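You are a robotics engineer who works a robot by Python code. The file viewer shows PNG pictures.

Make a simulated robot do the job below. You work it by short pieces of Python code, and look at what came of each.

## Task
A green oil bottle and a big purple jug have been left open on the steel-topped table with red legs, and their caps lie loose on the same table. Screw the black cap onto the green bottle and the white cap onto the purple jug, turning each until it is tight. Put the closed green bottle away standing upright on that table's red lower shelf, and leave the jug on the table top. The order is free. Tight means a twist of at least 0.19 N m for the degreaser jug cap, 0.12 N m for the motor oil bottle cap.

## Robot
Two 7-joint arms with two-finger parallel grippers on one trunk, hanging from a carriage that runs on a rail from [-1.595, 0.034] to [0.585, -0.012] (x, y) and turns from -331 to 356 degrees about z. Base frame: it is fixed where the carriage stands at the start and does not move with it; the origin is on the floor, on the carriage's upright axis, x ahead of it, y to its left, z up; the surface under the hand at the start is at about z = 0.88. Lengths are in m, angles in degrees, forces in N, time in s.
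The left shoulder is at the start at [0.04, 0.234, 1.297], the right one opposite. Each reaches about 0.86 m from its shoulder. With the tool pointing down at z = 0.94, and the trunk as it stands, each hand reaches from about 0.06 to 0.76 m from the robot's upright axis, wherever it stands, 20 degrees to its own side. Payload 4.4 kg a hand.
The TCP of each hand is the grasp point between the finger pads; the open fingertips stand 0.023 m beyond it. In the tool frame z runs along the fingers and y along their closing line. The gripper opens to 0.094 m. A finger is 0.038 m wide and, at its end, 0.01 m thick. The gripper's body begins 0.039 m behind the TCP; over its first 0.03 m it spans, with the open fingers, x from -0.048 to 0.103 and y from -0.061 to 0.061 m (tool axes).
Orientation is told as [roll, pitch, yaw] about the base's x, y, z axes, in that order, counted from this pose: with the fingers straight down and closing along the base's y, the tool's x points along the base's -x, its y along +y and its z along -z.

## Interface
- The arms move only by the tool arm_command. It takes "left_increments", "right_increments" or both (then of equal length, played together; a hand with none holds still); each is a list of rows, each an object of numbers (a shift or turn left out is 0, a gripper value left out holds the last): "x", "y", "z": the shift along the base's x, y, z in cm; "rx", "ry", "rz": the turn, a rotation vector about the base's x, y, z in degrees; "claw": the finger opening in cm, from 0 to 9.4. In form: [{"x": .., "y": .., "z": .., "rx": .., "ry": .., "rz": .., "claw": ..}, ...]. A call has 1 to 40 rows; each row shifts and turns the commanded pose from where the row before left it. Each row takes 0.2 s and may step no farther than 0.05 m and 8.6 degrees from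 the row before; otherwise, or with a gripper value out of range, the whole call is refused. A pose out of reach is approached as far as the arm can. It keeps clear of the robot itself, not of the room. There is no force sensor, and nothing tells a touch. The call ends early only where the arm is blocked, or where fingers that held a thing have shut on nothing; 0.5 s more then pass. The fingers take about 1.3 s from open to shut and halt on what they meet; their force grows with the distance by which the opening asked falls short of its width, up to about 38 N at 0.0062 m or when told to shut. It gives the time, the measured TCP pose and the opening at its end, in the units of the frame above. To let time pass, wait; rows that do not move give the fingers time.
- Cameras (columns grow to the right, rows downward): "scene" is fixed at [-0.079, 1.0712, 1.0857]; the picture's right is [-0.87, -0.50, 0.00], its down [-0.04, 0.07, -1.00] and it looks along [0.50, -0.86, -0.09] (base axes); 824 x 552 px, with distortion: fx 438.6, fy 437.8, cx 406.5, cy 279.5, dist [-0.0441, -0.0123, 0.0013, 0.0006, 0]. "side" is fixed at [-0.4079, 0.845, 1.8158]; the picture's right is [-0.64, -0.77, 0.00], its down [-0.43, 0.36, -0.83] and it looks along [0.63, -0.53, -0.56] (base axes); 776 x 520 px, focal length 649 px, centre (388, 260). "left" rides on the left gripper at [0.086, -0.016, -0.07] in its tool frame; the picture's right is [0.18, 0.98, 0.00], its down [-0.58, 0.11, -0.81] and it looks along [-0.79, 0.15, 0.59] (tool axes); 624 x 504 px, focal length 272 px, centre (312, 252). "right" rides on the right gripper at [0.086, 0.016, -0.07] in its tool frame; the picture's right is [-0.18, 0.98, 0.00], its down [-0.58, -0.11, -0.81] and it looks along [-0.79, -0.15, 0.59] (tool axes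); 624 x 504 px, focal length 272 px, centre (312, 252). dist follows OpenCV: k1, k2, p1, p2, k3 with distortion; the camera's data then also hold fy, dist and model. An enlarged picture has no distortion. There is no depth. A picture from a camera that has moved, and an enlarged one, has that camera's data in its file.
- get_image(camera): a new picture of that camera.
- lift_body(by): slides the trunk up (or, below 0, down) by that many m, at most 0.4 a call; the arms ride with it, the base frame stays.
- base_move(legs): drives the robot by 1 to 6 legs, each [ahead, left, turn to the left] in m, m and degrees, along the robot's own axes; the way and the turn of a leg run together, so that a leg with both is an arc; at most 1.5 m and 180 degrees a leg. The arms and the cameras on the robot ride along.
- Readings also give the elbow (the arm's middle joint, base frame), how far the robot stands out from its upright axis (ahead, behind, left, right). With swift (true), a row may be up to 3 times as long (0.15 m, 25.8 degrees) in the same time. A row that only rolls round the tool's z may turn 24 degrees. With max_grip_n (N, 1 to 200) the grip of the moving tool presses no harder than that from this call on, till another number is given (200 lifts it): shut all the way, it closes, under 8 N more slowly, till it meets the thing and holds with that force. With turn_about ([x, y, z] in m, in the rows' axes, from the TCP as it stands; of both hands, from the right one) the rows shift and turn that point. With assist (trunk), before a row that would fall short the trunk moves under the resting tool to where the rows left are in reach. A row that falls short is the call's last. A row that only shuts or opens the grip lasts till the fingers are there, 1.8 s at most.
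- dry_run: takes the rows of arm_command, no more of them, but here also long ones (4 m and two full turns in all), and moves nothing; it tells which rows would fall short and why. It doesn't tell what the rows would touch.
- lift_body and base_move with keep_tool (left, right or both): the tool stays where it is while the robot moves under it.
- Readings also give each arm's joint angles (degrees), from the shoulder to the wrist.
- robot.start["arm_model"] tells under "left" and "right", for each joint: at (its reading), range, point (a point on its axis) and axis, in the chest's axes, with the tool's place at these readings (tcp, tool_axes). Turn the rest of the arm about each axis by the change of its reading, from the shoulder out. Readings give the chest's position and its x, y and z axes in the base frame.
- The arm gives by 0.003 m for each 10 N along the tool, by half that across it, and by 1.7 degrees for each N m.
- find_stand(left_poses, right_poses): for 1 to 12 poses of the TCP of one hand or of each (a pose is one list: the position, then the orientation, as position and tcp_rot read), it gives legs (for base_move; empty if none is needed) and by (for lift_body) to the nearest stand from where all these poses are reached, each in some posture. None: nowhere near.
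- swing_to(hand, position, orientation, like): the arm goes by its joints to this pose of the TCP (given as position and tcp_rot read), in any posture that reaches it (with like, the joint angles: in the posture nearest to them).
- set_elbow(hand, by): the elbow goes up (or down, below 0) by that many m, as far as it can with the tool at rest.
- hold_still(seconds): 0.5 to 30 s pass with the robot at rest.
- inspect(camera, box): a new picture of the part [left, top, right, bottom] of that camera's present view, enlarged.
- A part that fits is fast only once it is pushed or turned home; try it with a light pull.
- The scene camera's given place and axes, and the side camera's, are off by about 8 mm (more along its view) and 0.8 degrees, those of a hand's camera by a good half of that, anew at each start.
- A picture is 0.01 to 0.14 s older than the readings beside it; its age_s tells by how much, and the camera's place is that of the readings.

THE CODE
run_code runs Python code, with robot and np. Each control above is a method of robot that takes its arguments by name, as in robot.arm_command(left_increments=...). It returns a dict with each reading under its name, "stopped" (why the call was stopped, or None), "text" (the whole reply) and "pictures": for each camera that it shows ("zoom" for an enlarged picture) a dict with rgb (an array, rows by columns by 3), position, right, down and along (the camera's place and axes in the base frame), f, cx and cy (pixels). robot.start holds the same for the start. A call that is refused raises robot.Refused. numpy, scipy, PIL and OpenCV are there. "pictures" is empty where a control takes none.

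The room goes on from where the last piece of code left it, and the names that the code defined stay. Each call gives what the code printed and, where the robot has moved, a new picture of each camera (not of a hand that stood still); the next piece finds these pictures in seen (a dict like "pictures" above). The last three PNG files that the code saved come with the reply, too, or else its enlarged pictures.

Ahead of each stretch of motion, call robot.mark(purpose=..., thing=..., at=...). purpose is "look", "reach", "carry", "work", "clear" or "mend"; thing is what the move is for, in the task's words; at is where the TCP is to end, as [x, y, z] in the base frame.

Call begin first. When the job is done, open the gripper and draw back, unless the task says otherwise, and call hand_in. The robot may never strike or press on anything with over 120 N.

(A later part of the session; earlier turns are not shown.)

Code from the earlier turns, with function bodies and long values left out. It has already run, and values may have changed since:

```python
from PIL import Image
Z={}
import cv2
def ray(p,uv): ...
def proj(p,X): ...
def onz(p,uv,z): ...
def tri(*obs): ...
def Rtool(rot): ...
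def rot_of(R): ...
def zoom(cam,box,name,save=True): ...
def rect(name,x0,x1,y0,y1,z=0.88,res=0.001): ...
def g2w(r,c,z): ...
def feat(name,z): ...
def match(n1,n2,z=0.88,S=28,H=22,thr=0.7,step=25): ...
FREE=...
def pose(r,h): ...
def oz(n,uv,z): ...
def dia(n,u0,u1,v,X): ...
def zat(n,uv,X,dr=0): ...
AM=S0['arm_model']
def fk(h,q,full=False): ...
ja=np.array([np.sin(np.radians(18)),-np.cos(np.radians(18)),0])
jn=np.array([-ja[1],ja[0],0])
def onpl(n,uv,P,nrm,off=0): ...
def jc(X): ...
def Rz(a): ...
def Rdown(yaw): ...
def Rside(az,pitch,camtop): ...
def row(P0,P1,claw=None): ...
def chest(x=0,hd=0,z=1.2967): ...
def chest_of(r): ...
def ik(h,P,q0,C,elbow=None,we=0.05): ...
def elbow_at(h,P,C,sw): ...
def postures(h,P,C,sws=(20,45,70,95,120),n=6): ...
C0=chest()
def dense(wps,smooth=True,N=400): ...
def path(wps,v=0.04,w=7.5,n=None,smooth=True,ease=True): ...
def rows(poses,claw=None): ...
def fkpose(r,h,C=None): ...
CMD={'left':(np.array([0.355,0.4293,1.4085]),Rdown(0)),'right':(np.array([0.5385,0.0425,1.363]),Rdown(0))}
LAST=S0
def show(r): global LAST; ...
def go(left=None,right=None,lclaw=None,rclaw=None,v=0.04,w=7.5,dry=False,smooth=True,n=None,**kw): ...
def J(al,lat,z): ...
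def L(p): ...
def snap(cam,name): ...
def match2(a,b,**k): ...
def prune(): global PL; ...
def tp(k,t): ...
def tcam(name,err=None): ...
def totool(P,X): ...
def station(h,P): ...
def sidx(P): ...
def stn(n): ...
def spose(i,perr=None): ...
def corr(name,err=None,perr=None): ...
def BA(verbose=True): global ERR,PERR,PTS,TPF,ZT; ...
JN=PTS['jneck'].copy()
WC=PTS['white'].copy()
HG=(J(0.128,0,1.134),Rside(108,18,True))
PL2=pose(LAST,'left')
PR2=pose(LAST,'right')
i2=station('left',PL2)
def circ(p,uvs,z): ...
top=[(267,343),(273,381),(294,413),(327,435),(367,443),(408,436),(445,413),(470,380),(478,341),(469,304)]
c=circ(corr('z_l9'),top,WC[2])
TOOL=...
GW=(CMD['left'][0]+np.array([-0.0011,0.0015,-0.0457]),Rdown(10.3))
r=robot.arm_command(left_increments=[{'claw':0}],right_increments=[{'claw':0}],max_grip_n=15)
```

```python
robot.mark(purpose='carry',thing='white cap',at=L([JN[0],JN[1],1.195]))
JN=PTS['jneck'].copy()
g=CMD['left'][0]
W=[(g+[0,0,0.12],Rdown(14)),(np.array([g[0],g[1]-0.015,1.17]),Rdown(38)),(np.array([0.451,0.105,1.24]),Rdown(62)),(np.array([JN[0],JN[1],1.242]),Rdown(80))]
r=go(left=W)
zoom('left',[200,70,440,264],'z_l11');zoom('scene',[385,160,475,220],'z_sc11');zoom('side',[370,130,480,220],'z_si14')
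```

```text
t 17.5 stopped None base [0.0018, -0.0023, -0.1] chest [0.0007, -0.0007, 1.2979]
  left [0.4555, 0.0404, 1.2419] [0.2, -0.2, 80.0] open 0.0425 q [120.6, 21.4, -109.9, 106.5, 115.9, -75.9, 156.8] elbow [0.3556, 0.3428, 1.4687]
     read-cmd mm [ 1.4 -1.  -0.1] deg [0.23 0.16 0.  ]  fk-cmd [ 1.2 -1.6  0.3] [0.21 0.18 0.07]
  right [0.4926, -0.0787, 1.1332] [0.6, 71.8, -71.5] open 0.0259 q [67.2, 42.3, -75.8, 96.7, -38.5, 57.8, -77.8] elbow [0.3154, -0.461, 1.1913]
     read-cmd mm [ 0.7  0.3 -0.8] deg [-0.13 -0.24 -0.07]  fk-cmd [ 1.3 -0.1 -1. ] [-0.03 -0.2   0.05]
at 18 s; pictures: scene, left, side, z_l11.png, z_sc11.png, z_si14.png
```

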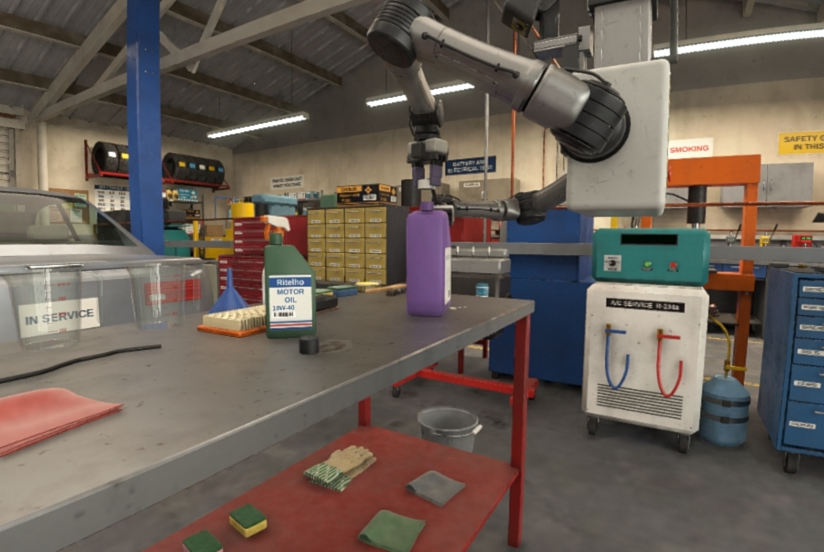

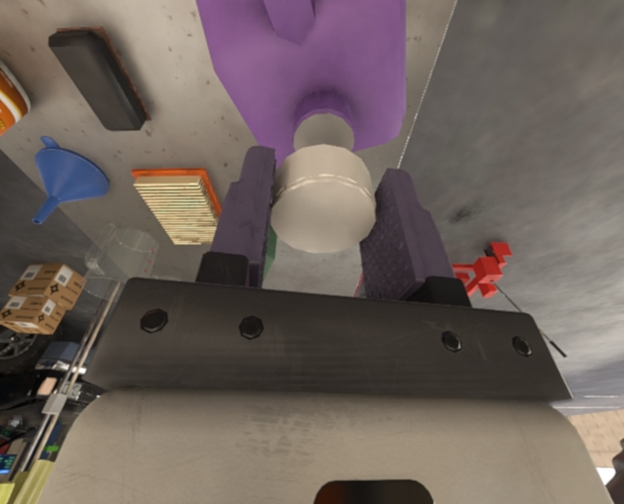

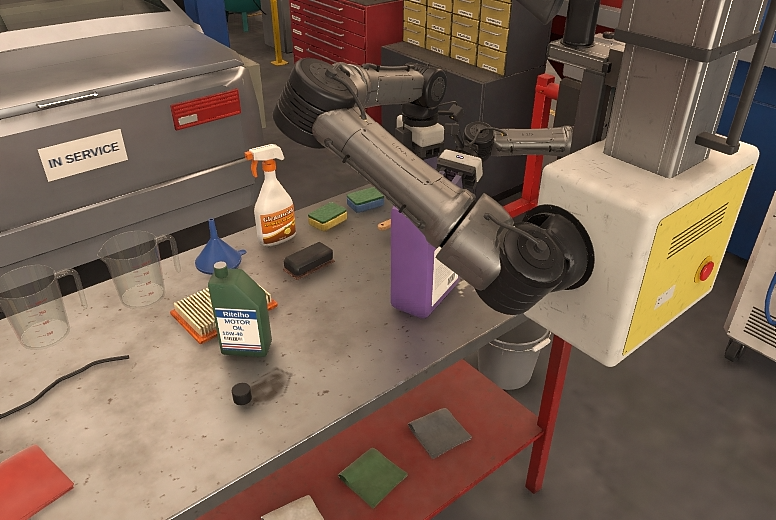

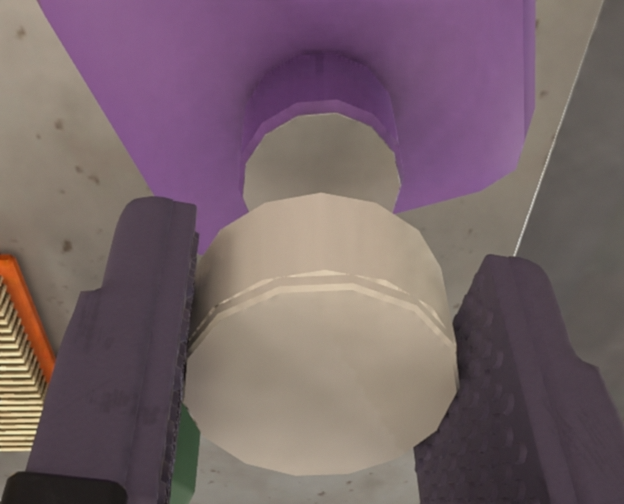

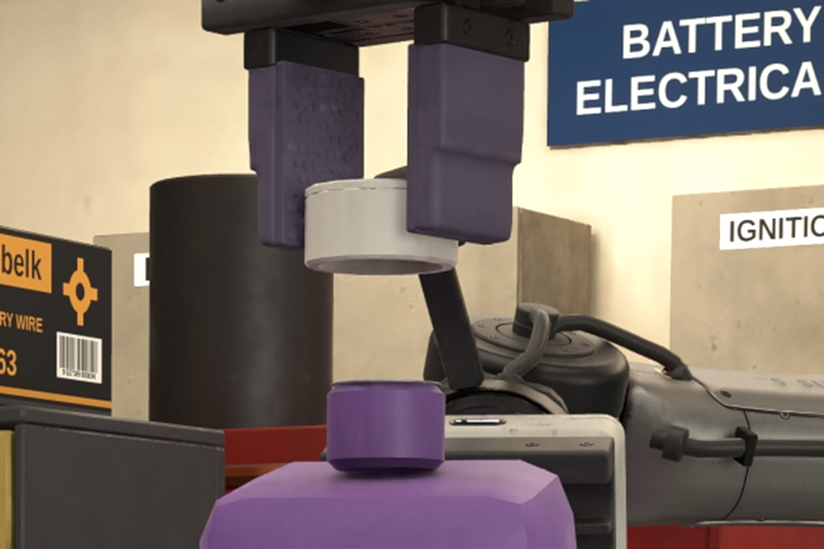

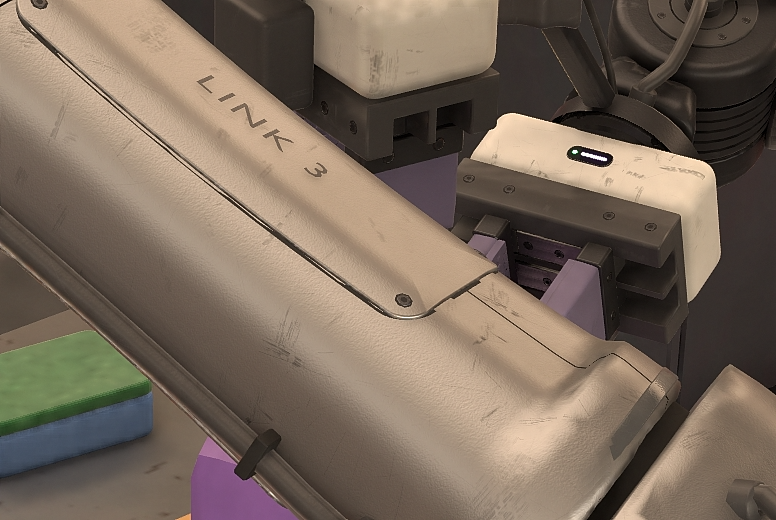

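```python
P=pose(LAST,'left')
t=tcam('z_l10')
capb=[(219,180),(265,151),(321,141),(376,150),(419,177),(442,215)]
capt=[(183,348),(200,382),(242,410),(301,424),(365,417),(423,391),(457,347),(448,296),(411,257),(352,238),(281,239),(221,265)]
for z in(0.029,0.0305,0.032): print('bottom',circ(t,capb,z))
for z in(0.0065,0.008,0.0095): print('top',circ(t,capt,z)[:3])
zc=zat('z_sc11',(381.5,264.5),JN); zn=zat('z_sc11',(386,380),JN,-0.015); print('cap bottom z',zc,'neck top',zn,'gap',zc-zn,'cap top',zat('z_sc11',(381,178),JN,-0.021))
neck=[(243,182),(250,153),(269,129),(299,115),(334,113),(368,124),(392,150),(401,183),(394,212)]
for dz in(-0.0015,0,0.0015): print('neck',circ(tcam('z_l11'),neck,0.0305+zc-zn+dz)[:3])
print('neck disc d from side',dia('z_si13',218,307,303,JN))
c=corr('z_sc11');v=JN-c['position'];v[2]=0;v/=np.linalg.norm(v)
a=onpl('z_sc11',(381.5,264.5),JN,v);b=onpl('z_sc11',(386.3,392),JN,v);print('scene: neck-cap',b-a, 'view',v)
print(P[1])
```

```text
bottom (array([-0.0024,  0.0004,  0.029 ]), np.float64(0.02218633171905824), np.float64(3.6288002320668935e-05), array([-57., -34., -11.,  11.,  34.,  56.]))
bottom (array([-0.0037,  0.0007,  0.0305]), np.float64(0.022530182096155205), np.float64(3.685040458887776e-05), array([-57., -34., -11.,  11.,  34.,  56.]))
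bottom (array([-0.0049,  0.001 ,  0.032 ]), np.float64(0.02287403247325217), np.float64(3.7412806857089605e-05), array([-57., -34., -11.,  11.,  34.,  56.]))
top (array([-0.001 , -0.0003,  0.0065]), np.float64(0.021268813820056458), np.float64(0.00018596227248360536))
top (array([-0.0026,  0.0001,  0.008 ]), np.float64(0.021698285410960194), np.float64(0.00018971732500733121))
top (array([-0.0042,  0.0005,  0.0095]), np.float64(0.02212775700186391), np.float64(0.00019347237753105314))
cap bottom z 1.2137969886044415 neck top 1.179888722590724 gap 0.03390826601371755 cap top 1.2353704745263197
neck (array([-0.001 ,  0.0014,  0.0629]), np.float64(0.016064015891541675), np.float64(0.0001433756786107146))
neck (array([-0.002 ,  0.0017,  0.0644]), np.float64(0.01624838695648387), np.float64(0.00014502124013970923))
neck (array([-0.0029,  0.0019,  0.0659]), np.float64(0.01643275802142607), np.float64(0.00014666680166870678))
neck disc d from side 0.03156848560516917
scene: neck-cap [-0.0015 -0.0008 -0.0361] view [ 0.4601 -0.8879  0.    ]
[[-0.1736 -0.9848 -0.0028]
 [-0.9848  0.1736  0.004 ]
 [-0.0035  0.0035 -1.    ]]
at 18 s; pictures: none, as the robot has not moved
```

```python
AX=CMD['left'][0][:2]+np.array([-0.0013,0.0006]);CO=np.array([-0.0014,0.0002,0])
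def cp(yaw,z):
    R=Rdown(yaw);return (np.r_[AX,z]-R@CO,R)
z0=1.242-0.0339
r=go(left=[cp(90,z0+0.006),cp(90,z0-0.015)],v=0.008,w=3,smooth=False)
zoom('left',[200,70,440,264],'z_l12');zoom('scene',[385,160,475,220],'z_sc12')
```

```text
t 19.3 stopped None base [0.0018, -0.0023, -0.1] chest [-0.0003, -0.0002, 1.2976]
  left [0.4538, 0.0411, 1.1952] [0.0, -0.1, 90.0] open 0.0421 q [118.6, 20.4, -114.5, 108.8, 112.3, -69.9, 168.6] elbow [0.3623, 0.3392, 1.4581]
     read-cmd mm [0.8 0.5 2.1] deg [ 0.1 -0.   0. ]  fk-cmd [-0.3  0.1  2.8] [ 0.12 -0.01  0.05]
  right [0.4926, -0.0787, 1.1332] [0.6, 71.8, -71.5] open 0.0259 q [67.3, 42.4, -75.8, 96.8, -38.5, 57.8, -77.7] elbow [0.3163, -0.4652, 1.1893]
     read-cmd mm [ 0.7  0.3 -0.8] deg [-0.13 -0.24 -0.07]  fk-cmd [ 0.3 -0.1 -0.5] [-0.06 -0.23  0.03]
at 19 s; pictures: scene, left, side, z_l12.png, z_sc12.png
```

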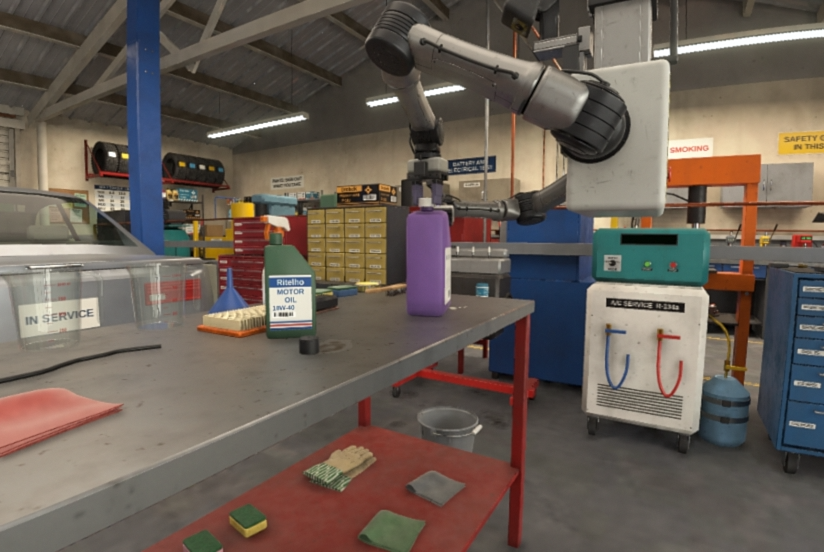

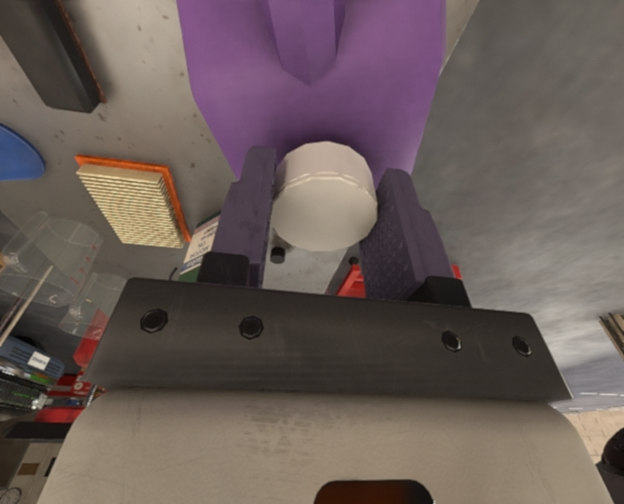

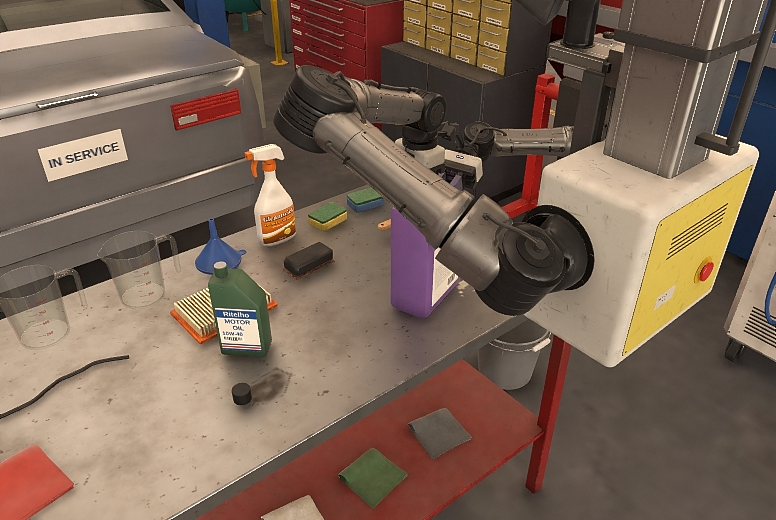

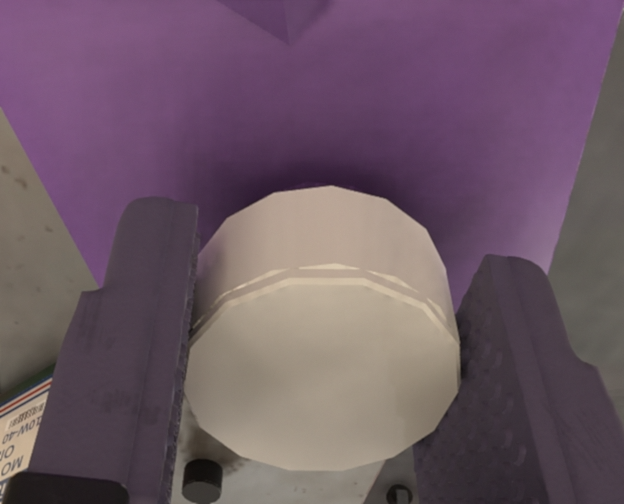

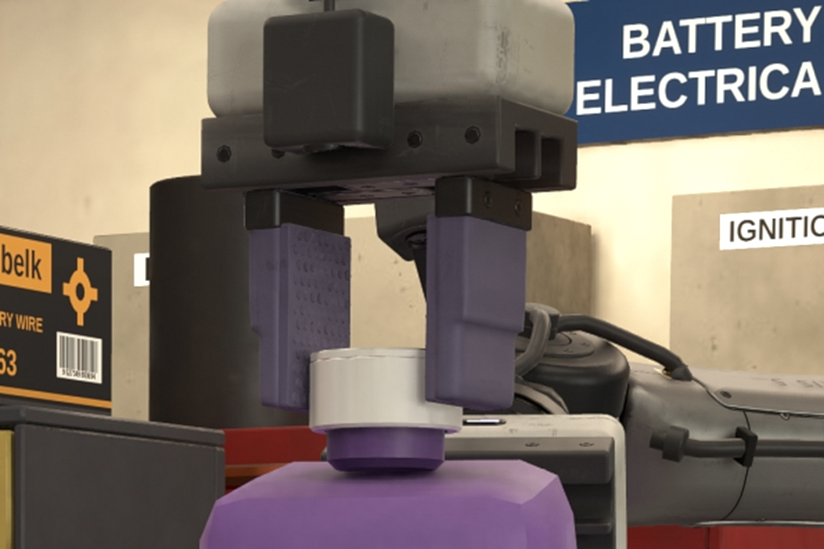

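```python
robot.mark(purpose='work',thing='white cap on the purple jug',at=L([AX[0],AX[1],1.191]))
CO=np.array([-0.0008,0.0002,0]);AX=(CMD['left'][0]+CMD['left'][1]@CO)[:2]
YAW=90.
def screw(by,dz,step=8.4):
    global YAW
    n=int(np.ceil(abs(by)/step));z=CMD['left'][0][2]
    ps=[CMD['left']]+[cp(YAW-by*k/n,z+dz*k/n) for k in range(1,n+1)]
    a=rows(ps);d=robot.dry_run(left_increments=a)['text']
    if 'every row is in reach' not in d: print(d);return
    r=robot.arm_command(left_increments=a);YAW-=by;CMD['left']=ps[-1];show(r)
    if r['stopped']:print(r['text'])
    return r
r=screw(170,-0.0012)
zoom('left',[200,70,440,264],'z_l13');zoom('scene',[385,160,475,220],'z_sc13')
```

```text
t 23.9 stopped None base [0.0018, -0.0023, -0.1] chest [-0.0002, -0.0005, 1.2977]
  left [0.4526, 0.0413, 1.1944] [0.1, -0.3, -80.1] open 0.0421 q [105.2, 24.4, -98.6, 109.1, 102.3, -83.2, 3.0] elbow [0.3841, 0.3631, 1.3855]
     read-cmd mm [ 0.1 -0.9  2.5] deg [-0.28 -0.15 -0.1 ]  fk-cmd [ 0.5 -0.5  2.2] [-0.29 -0.17  0.03]
  right [0.4925, -0.0787, 1.1332] [0.6, 71.8, -71.5] open 0.0259 q [67.3, 42.4, -75.8, 96.8, -38.5, 57.7, -77.7] elbow [0.3163, -0.4652, 1.1893]
     read-cmd mm [ 0.6  0.3 -0.8] deg [-0.13 -0.24 -0.07]  fk-cmd [ 0.6 -0.4 -0.2] [-0.04 -0.26 -0.07]
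at 24 s; pictures: scene, left, side, z_l13.png, z_sc13.png
```

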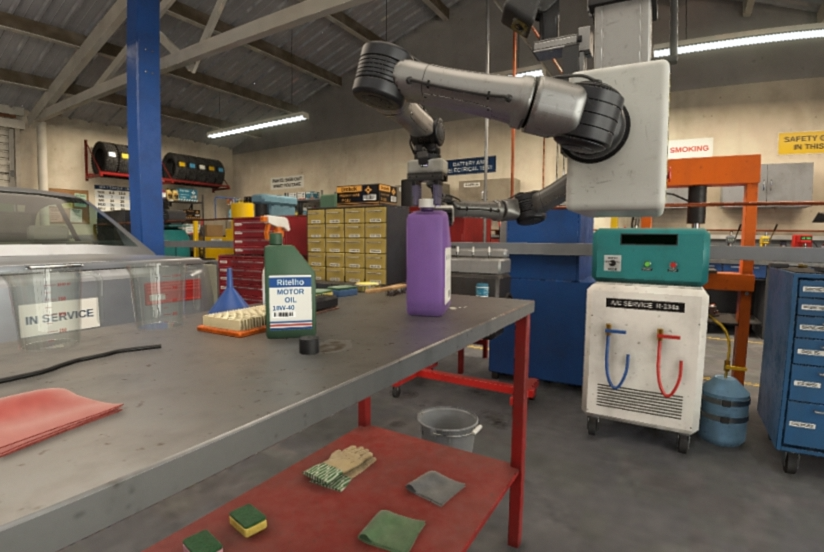

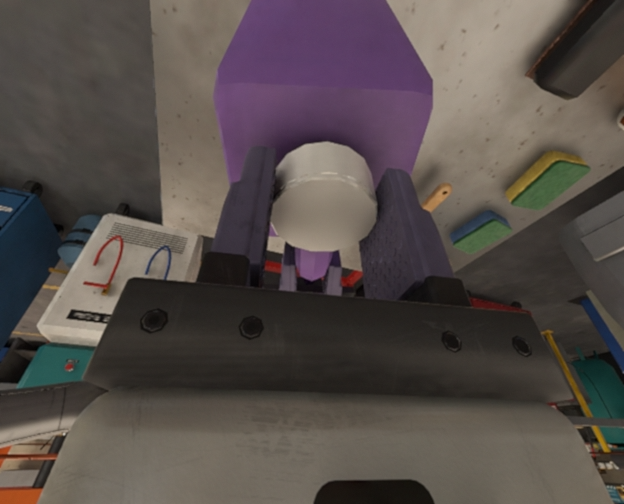

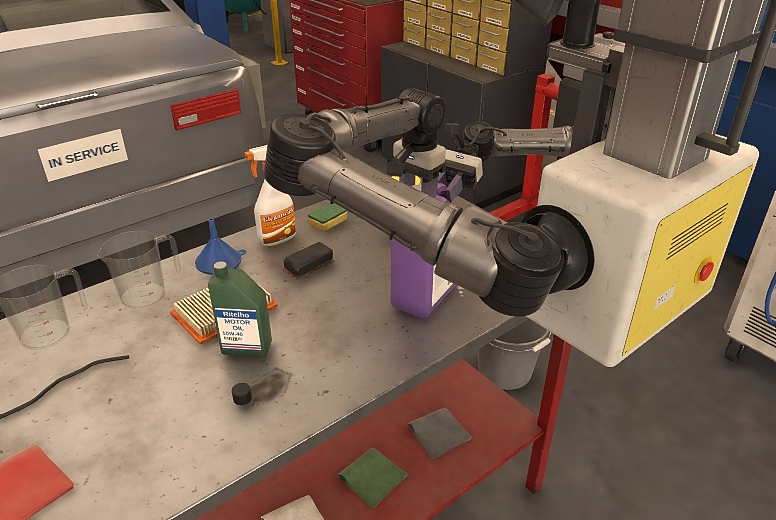

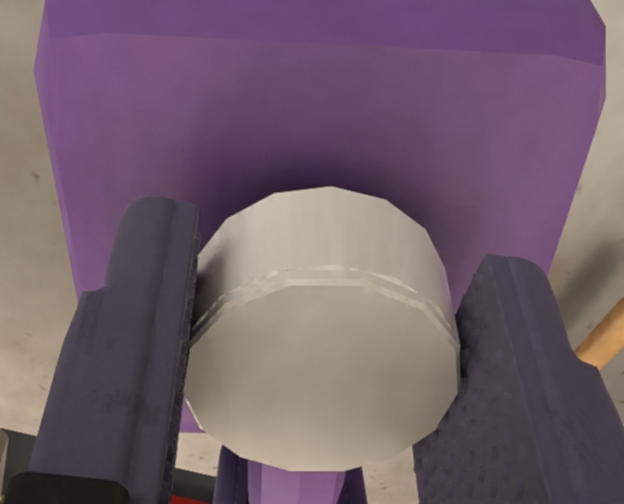

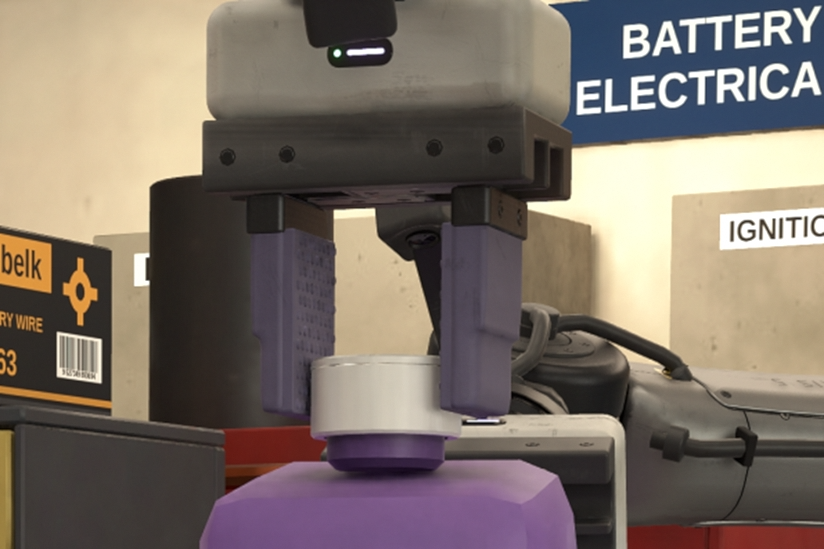

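```python
def strip(names,box,out,sc=1):
    a=np.hstack([Z[n]['rgb'][box[1]:box[3],box[0]:box[2]] for n in names]);a=cv2.resize(a,None,fx=sc,fy=sc,interpolation=cv2.INTER_CUBIC);Image.fromarray(a).save(out)
r=screw(105,-0.0012)
zoom('left',[200,70,440,264],'z_l14',False);zoom('scene',[385,160,475,220],'z_sc14',False)
strip(['z_l12','z_l13','z_l14'],(160,160,490,490),'a.png',1.3);strip(['z_sc12','z_sc13','z_sc14'],(240,300,540,500),'b.png',1.5)
```

```text
t 26.9 stopped None base [0.0018, -0.0023, -0.1] chest [0.0009, -0.0006, 1.2981]
  left [0.4552, 0.0421, 1.1925] [0.4, -0.1, 175.9] open 0.0426 q [99.8, 24.8, -92.6, 108.9, 99.0, -88.3, -100.2] elbow [0.3871, 0.3612, 1.3579]
     read-cmd mm [1.6 0.5 1.8] deg [-0.39  0.13  0.9 ]  fk-cmd [ 1.3 -0.1  1.2] [-0.3   0.03  1.01]
  right [0.4925, -0.0787, 1.1332] [0.6, 71.8, -71.5] open 0.0259 q [67.2, 42.3, -75.8, 96.8, -38.5, 57.7, -77.8] elbow [0.3185, -0.4615, 1.191]
     read-cmd mm [ 0.6  0.3 -0.8] deg [-0.13 -0.24 -0.07]  fk-cmd [ 1.2  0.3 -0.4] [ 0.02 -0.25  0.05]
at 27 s; pictures: scene, left, side, a.png, b.png
```

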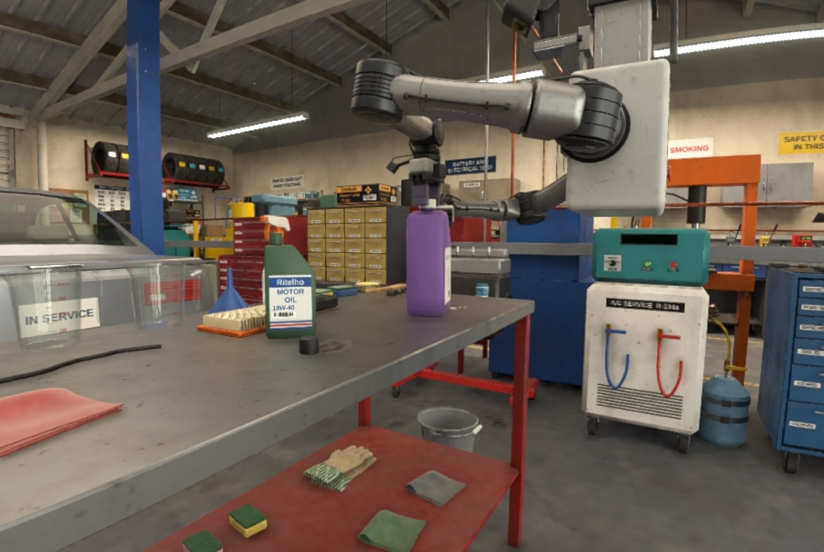

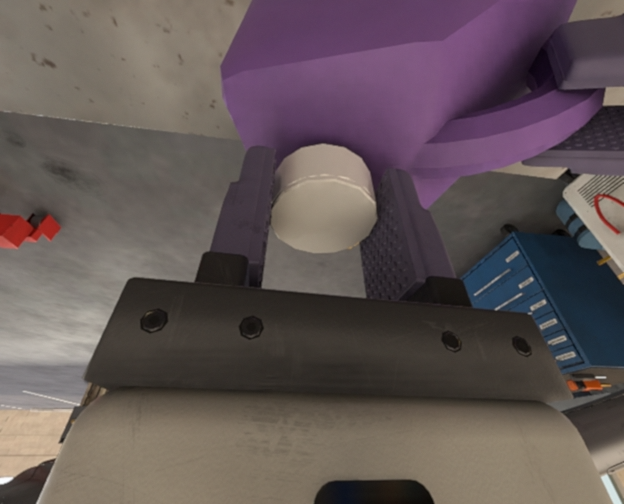

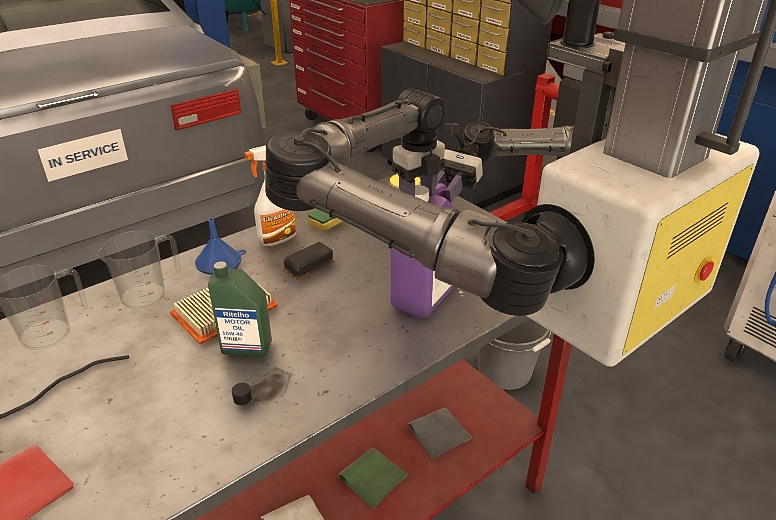

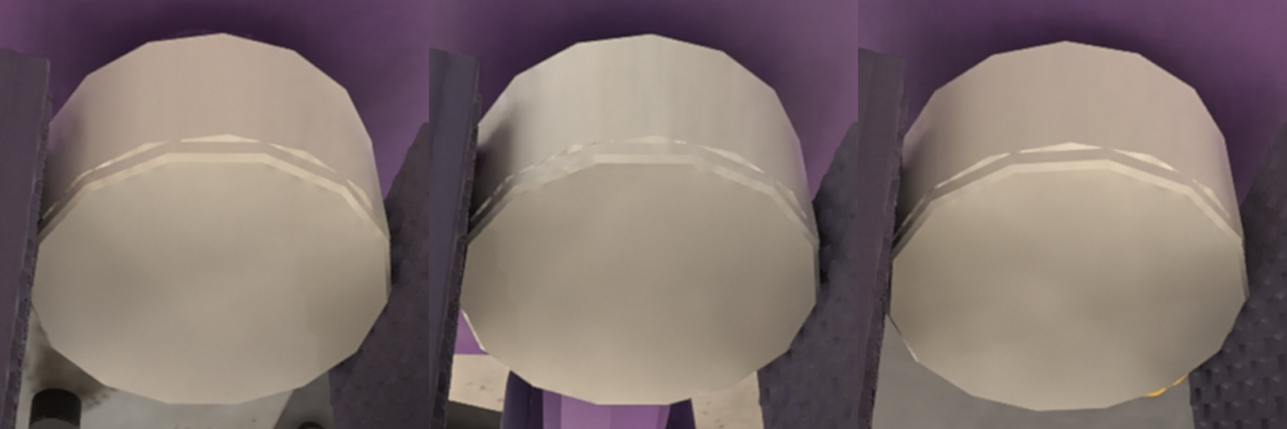

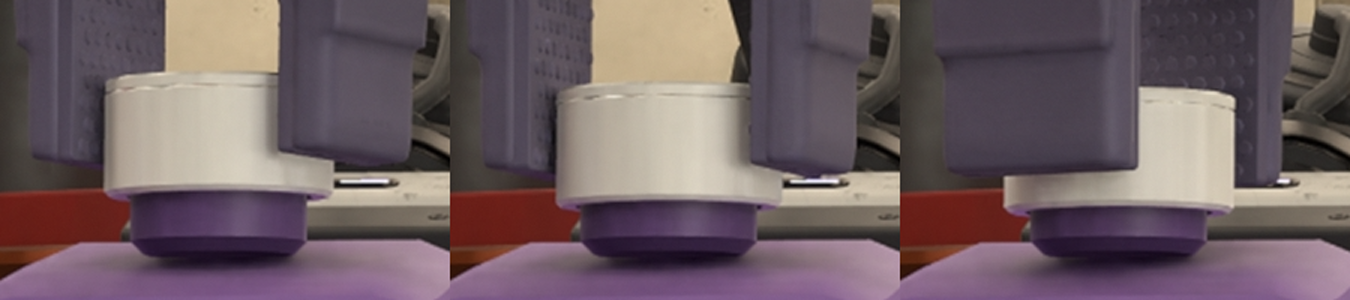

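```python
r=screw(8,0,step=4)
zoom('left',[200,70,440,264],'z_l15',False);zoom('scene',[385,160,475,220],'z_sc15',False)
strip(['z_l13','z_l14','z_l15'],(160,160,490,490),'a.png',1.3);strip(['z_sc13','z_sc14','z_sc15'],(240,300,540,500),'b.png',1.5)
```

```text
t 28.0 stopped None base [0.0018, -0.0023, -0.1] chest [0.0008, -0.0006, 1.2981]
  left [0.4541, 0.0414, 1.1917] [0.1, 0.2, 167.3] open 0.0435 q [99.3, 24.7, -92.1, 108.9, 98.6, -88.9, -108.7] elbow [0.3867, 0.3645, 1.3515]
     read-cmd mm [ 0.4 -0.1  1. ] deg [-0.14 -0.17  0.3 ]  fk-cmd [ 1.  -0.2  0.5] [-0.08 -0.01  0.33]
  right [0.4924, -0.0787, 1.1332] [0.6, 71.8, -71.5] open 0.0259 q [67.2, 42.3, -75.8, 96.8, -38.5, 57.7, -77.8] elbow [0.3185, -0.4615, 1.191]
     read-cmd mm [ 0.5  0.3 -0.8] deg [-0.13 -0.24 -0.07]  fk-cmd [ 1.1  0.3 -0.5] [ 0.02 -0.24  0.05]
at 28 s; pictures: scene, left, side, a.png, b.png
```

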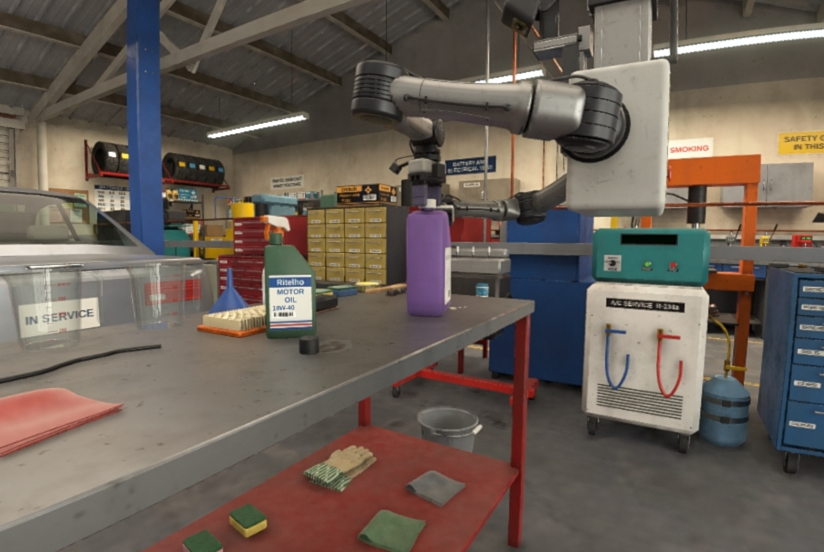

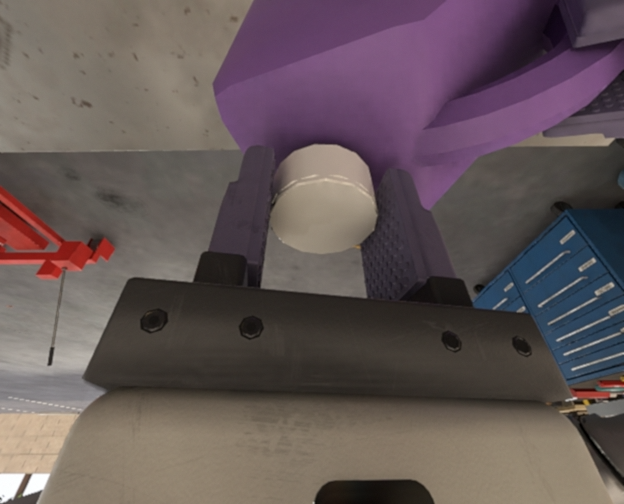

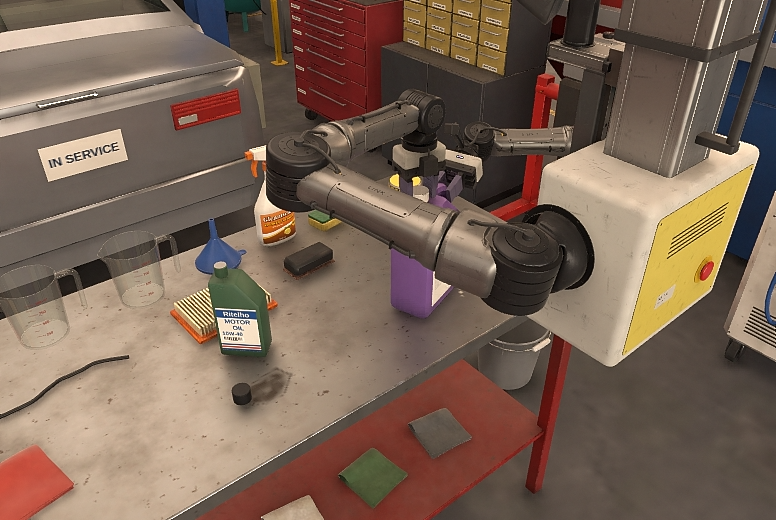

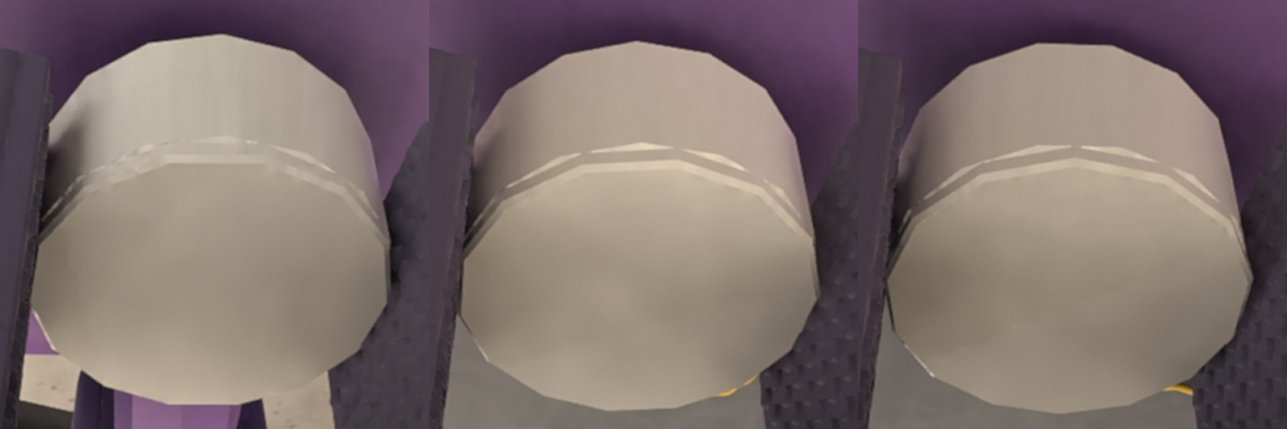

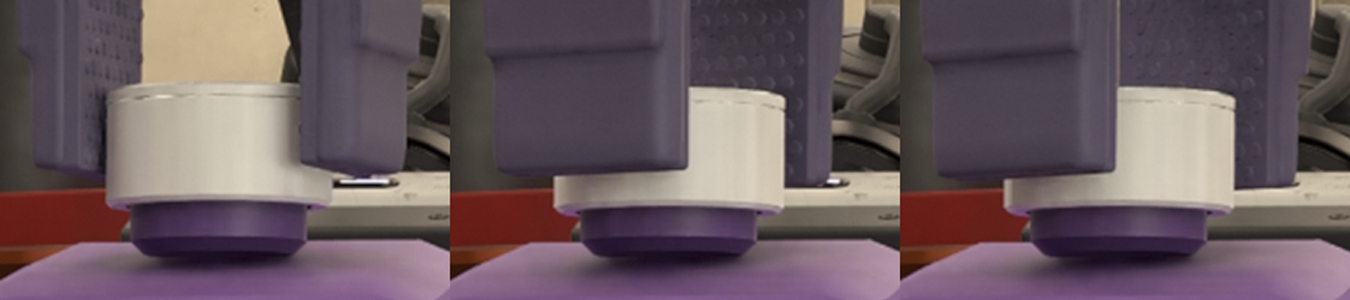

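```python
BC=PTS['black'].copy();GN=PTS['gneck'].copy()
d=(PTS['labTL']+PTS['labBL']-PTS['labTR']-PTS['labBR']);BAZ=np.degrees(np.arctan2(d[1],d[0]));print('bottle az',BAZ)
bu=np.array([np.cos(np.radians(BAZ)),np.sin(np.radians(BAZ)),0]);bn=np.array([-bu[1],bu[0],0])
lc=(PTS['labTL']+PTS['labBL']+PTS['labTR']+PTS['labBR'])/4
print('label offset',(lc-GN)@bu,(lc-GN)@bn)
BCEN=GN+bu*((lc-GN)@bu)
def B(al,lat,z): p=BCEN+bu*al+bn*lat;p[2]=z;return p
def bc(X): return np.array([(X-BCEN)@bu,(X-BCEN)@bn,X[2]])
for uv in [(278,55),(288,440),(507,430),(503,165),(408,46),(300,456)]: print(uv,bc(onpl('z_sc5',uv,BCEN,bn,0.024)),bc(onpl('z_sc5',uv,BCEN,bn,-0.024)))
def jugdist(X):
    c=np.stack([(X-JN)@ja,(X-JN)@jn,X[:,2]],1)
    d1=np.linalg.norm(np.maximum(np.maximum(np.array([-0.034,-0.048,0.8])-c,c-np.array([0.14,0.048,1.16])),0),axis=1)
    d2=np.linalg.norm(np.maximum(np.c_[np.hypot(c[:,0],c[:,1])-0.022,c[:,2]-1.186],0),axis=1)
    return np.minimum(d1,d2)
def seg(a,b,n=14): return a+(b-a)*np.linspace(0,1,n)[:,None]
def armclear(S,E,W): return min(jugdist(seg(S,E)).min()-0.055,jugdist(E[None]).min()-0.075,jugdist(seg(E,W)).min()-0.045)
def sh(h,C): return C[0]+C[1]@np.array(AM[h]['point'][1])
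def wr(P): return P[0]-0.162*P[1][:,2]
GB=(B(-0.027,0,0.995),Rside(BAZ,28,True))
out=[]
for x in(0,0.05,0.1,0.15,0.2,0.25):
  for hd in(20,30,40,50,60):
    for z in(1.3,1.35,1.4,1.45,1.5,1.55):
        C=chest(x,hd,z)
        dl=np.linalg.norm(sh('left',C)-np.r_[GN[:2],1.27]);db=np.linalg.norm(sh('left',C)-np.r_[BC[:2],1.072]);dr=np.linalg.norm(sh('right',C)-wr(GB))
        if max(dl,db,dr)>0.675: continue
        cl=[armclear(sh('right',C),elbow_at('right',GB,C,sw),wr(GB)) for sw in(45,60,80,100)]
        out.append((x,hd,z,dl,db,dr,*cl))
out=np.array(out);print(out[np.argsort(-out[:,8])][:25].round(3));print(out[out[:,2]<1.36].round(3))
```

```text
bottle az 46.90885957397208
label offset -0.025530553492982437 0.029805389027632277
(278, 55) [0.0486 0.024  1.0664] [ 0.0496 -0.024   1.0654]
(288, 440) [0.0486 0.024  0.8906] [ 0.0495 -0.024   0.8802]
(507, 430) [-0.05    0.024   0.8894] [-0.0543 -0.024   0.879 ]
(503, 165) [-0.05    0.024   1.0151] [-0.0542 -0.024   1.0113]
(408, 46) [-0.008   0.024   1.0705] [-0.0101 -0.024   1.0696]
(300, 456) [0.0435 0.024  0.8828] [ 0.0442 -0.024   0.872 ]
[[ 0.25  60.     1.4    0.615  0.614  0.498  0.142  0.133  0.119  0.093]
 [ 0.25  60.     1.45   0.627  0.642  0.532  0.14   0.13   0.114  0.092]
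 [ 0.25  60.     1.5    0.643  0.672  0.569  0.136  0.126  0.107  0.084]
 [ 0.2   60.     1.4    0.658  0.646  0.499  0.132  0.121  0.102  0.069]
 [ 0.25  50.     1.4    0.576  0.579  0.527  0.126  0.116  0.101  0.076]
 [ 0.2   60.     1.45   0.669  0.673  0.533  0.131  0.118  0.097  0.071]
 [ 0.25  60.     1.35   0.606  0.588  0.467  0.114  0.108  0.096  0.065]
 [ 0.25  50.     1.45   0.589  0.609  0.559  0.124  0.113  0.095  0.073]
 [ 0.25  50.     1.5    0.606  0.641  0.594  0.119  0.107  0.088  0.064]
 [ 0.25  50.     1.35   0.567  0.552  0.497  0.114  0.107  0.086  0.051]
 [ 0.2   50.     1.4    0.62   0.611  0.529  0.115  0.103  0.083  0.053]
 [ 0.25  40.     1.4    0.536  0.546  0.554  0.107  0.097  0.08   0.057]
 [ 0.2   60.     1.35   0.65   0.622  0.467  0.107  0.096  0.079  0.043]
 [ 0.2   50.     1.45   0.632  0.639  0.562  0.114  0.1    0.077  0.052]
 [ 0.25  40.     1.35   0.526  0.517  0.526  0.108  0.099  0.075  0.034]
 [ 0.25  40.     1.45   0.55   0.577  0.585  0.105  0.093  0.073  0.052]
 [ 0.2   50.     1.35   0.611  0.586  0.5    0.106  0.094  0.073  0.029]
 [ 0.2   50.     1.5    0.648  0.67   0.596  0.11   0.095  0.071  0.042]
 [ 0.25  40.     1.5    0.569  0.611  0.619  0.1    0.087  0.066  0.041]
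 [ 0.15  50.     1.4    0.664  0.645  0.536  0.103  0.085  0.061  0.03 ]
 [ 0.2   40.     1.35   0.571  0.549  0.531  0.096  0.082  0.061  0.013]
 [ 0.2   40.     1.4    0.58   0.576  0.559  0.097  0.081  0.061  0.035]
 [ 0.25  30.     1.35   0.485  0.484  0.554  0.088  0.077  0.061  0.016]
 [ 0.25  60.     1.3    0.601  0.567  0.439  0.08   0.076  0.06   0.033]
 [ 0.15  50.     1.35   0.656  0.621  0.507  0.102  0.084  0.059  0.007]]
[[ 0.    20.     1.3    0.669  0.605  0.644  0.008 -0.02  -0.041 -0.063]
 [ 0.    20.     1.35   0.674  0.625  0.663  0.02  -0.002 -0.022 -0.045]
 [ 0.05  20.     1.3    0.622  0.565  0.619  0.013 -0.016 -0.045 -0.075]
 [ 0.05  20.     1.35   0.627  0.587  0.64   0.022 -0.006 -0.044 -0.059]
 [ 0.05  30.     1.3    0.663  0.602  0.585  0.031  0.003 -0.034 -0.075]
 [ 0.05  30.     1.35   0.668  0.622  0.606  0.039  0.012 -0.027 -0.065]
 [ 0.1   20.     1.3    0.575  0.526  0.598  0.027 -0.    -0.033 -0.075]
 [ 0.1   20.     1.35   0.58   0.55   0.619  0.034  0.008 -0.028 -0.063]
 [ 0.1   30.     1.3    0.617  0.562  0.565  0.042  0.018 -0.012 -0.055]
 [ 0.1   30.     1.35   0.621  0.585  0.587  0.048  0.023 -0.007 -0.063]
 [ 0.1   40.     1.3    0.658  0.6    0.53   0.062  0.041  0.013 -0.045]
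 [ 0.1   40.     1.35   0.662  0.621  0.554  0.067  0.044  0.018 -0.027]
 [ 0.15  20.     1.3    0.529  0.49   0.58   0.037  0.015 -0.013 -0.055]
 [ 0.15  20.     1.35   0.534  0.515  0.602  0.042  0.019 -0.009 -0.06 ]
 [ 0.15  30.     1.3    0.57   0.525  0.549  0.057  0.038  0.014 -0.04 ]
 [ 0.15  30.     1.35   0.575  0.549  0.572  0.062  0.041  0.018 -0.022]
 [ 0.15  40.     1.3    0.612  0.562  0.516  0.074  0.057  0.023 -0.03 ]
 [ 0.15  40.     1.35   0.616  0.584  0.54   0.082  0.065  0.043 -0.007]
 [ 0.15  50.     1.3    0.652  0.6    0.481  0.073  0.059  0.032 -0.018]
 [ 0.15  50.     1.35   0.656  0.621  0.507  0.102  0.084  0.059  0.007]
 [ 0.2   20.     1.3    0.484  0.457  0.566  0.051  0.034  0.013 -0.038]
 [ 0.2   20.     1.35   0.489  0.484  0.588  0.055  0.036  0.016 -0.023]
 [ 0.2   30.     1.3    0.525  0.49   0.537  0.072  0.059  0.023 -0.027]
 [ 0.2   30.     1.35   0.53   0.515  0.561  0.075  0.06   0.042 -0.004]
 [ 0.2   40.     1.3    0.566  0.526  0.506  0.078  0.067  0.034 -0.013]
 [ 0.2   40.     1.35   0.571  0.549  0.531  0.096  0.082  0.061  0.013]
 [ 0.2   50.     1.3    0.607  0.563  0.473  0.077  0.067  0.043  0.001]
 [ 0.2   50.     1.35   0.611  0.586  0.5    0.106  0.094  0.073  0.029]
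 [ 0.2   60.     1.3    0.645  0.601  0.439  0.072  0.063  0.05   0.013]
 [ 0.2   60.     1.35   0.65   0.622  0.467  0.107  0.096  0.079  0.043]
 [ 0.25  20.     1.3    0.439  0.426  0.556  0.066  0.054  0.023 -0.025]
 [ 0.25  20.     1.35   0.445  0.455  0.579  0.068  0.054  0.038 -0.002]
 [ 0.25  30.     1.3    0.48   0.457  0.53   0.083  0.072  0.034 -0.01 ]
 [ 0.25  30.     1.35   0.485  0.484  0.554  0.088  0.077  0.061  0.016]
 [ 0.25  40.     1.3    0.521  0.492  0.502  0.086  0.076  0.044  0.006]
 [ 0.25  40.     1.35   0.526  0.517  0.526  0.108  0.099  0.075  0.034]
 [ 0.25  50.     1.3    0.562  0.529  0.471  0.085  0.079  0.053  0.021]
 [ 0.25  50.     1.35   0.567  0.552  0.497  0.114  0.107  0.086  0.051]
 [ 0.25  60.     1.3    0.601  0.567  0.439  0.08   0.076  0.06   0.033]
 [ 0.25  60.     1.35   0.606  0.588  0.467  0.114  0.108  0.096  0.065]]
at 28 s; pictures: none, as the robot has not moved
```

```python
C1=chest(0.21,48,1.46)
GB=(B(-0.030,0,0.98),Rside(BAZ,24,True))
p0=(C1[0]+C1[1]@(CMD['right'][0]-C0[0]),C1[1]@CMD['right'][1])
WR=[(B(-0.095,-0.03,1.19),Rside(BAZ+32,22,True)),(B(-0.085,0,1.07),Rside(BAZ,24,True))]
cl=np.array([[armclear(sh('right',C1),elbow_at('right',P,C1,sw),wr(P)) for sw in(60,80,95,110)] for P in path([p0]+WR+[GB])]);print(cl.T.round(3))
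if cl[:,2].min()>0.02:
    robot.mark(purpose='clear',thing='purple jug and its white cap',at=L(CMD['left'][0]+[0,0,0.163]))
    r=robot.arm_command(left_increments=[{'claw':6.0}],right_increments=[{'claw':8.8}]);show(r)
    r=robot.lift_body(by=0.163)
    for h in CMD: CMD[h]=(CMD[h][0]+[0,0,0.163],CMD[h][1])
    show(r)
    zoom('scene',[385,160,475,220],'z_sc16')
```

```text
[[0.249 0.249 0.249 0.249 0.228 0.203 0.177 0.152 0.129 0.108 0.091 0.08  0.075 0.077 0.082 0.088 0.09  0.088 0.086 0.086]
 [0.238 0.238 0.239 0.238 0.228 0.203 0.177 0.152 0.129 0.108 0.091 0.08  0.074 0.069 0.067 0.066 0.065 0.063 0.064 0.064]
 [0.209 0.209 0.208 0.207 0.205 0.201 0.177 0.152 0.129 0.108 0.091 0.077 0.066 0.057 0.05  0.044 0.041 0.043 0.047 0.047]
 [0.172 0.171 0.17  0.167 0.163 0.158 0.152 0.145 0.125 0.104 0.084 0.068 0.053 0.04  0.028 0.02  0.018 0.022 0.027 0.026]]
t 29.2 stopped None base [0.0018, -0.0023, -0.1] chest [0.0002, 0.0002, 1.2981]
  left [0.4527, 0.0422, 1.1912] [0.2, -0.1, 166.8] open 0.0606 q [99.2, 24.7, -92.1, 109.0, 98.5, -88.9, -109.1] elbow [0.3867, 0.3645, 1.3515]
     read-cmd mm [-1.   0.7  0.5] deg [-0.17  0.14 -0.2 ]  fk-cmd [-0.1  0.6 -0.6] [-0.05  0.03 -0.17]
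  right [0.4922, -0.0785, 1.1335] [0.7, 72.0, -71.3] open 0.088 q [67.2, 42.3, -75.8, 96.7, -38.5, 57.8, -77.8] elbow [0.3185, -0.4615, 1.191]
     read-cmd mm [ 0.3  0.5 -0.5] deg [ 0.07 -0.21  0.03]  fk-cmd [ 0.8  0.7 -1. ] [-0.02 -0.17  0.05]
t 31.7 stopped None base [0.0018, -0.0023, -0.1] chest [0.0005, -0.0006, 1.4593]
  left [0.4544, 0.0416, 1.3527] [0.1, -0.1, 166.8] open 0.0606 q [99.9, 24.7, -92.9, 109.0, 98.9, -88.3, -109.3] elbow [0.3896, 0.363, 1.5192]
     read-cmd mm [ 0.7  0.1 -1. ] deg [-0.07  0.12 -0.2 ]  fk-cmd [ 0.3  0.2 -2.1] [ 0.03 -0.   -0.24]
  right [0.4917, -0.0775, 1.2957] [0.7, 72.0, -71.3] open 0.088 q [67.4, 42.3, -76.0, 96.8, -38.4, 57.7, -77.8] elbow [0.3189, -0.4664, 1.3543]
     read-cmd mm [-0.2  1.5 -1.3] deg [ 0.07 -0.21  0.03]  fk-cmd [ 0.7  0.5 -2.2] [-0.04 -0.2   0.11]
at 32 s; pictures: scene, right, left, side, z_sc16.png
```

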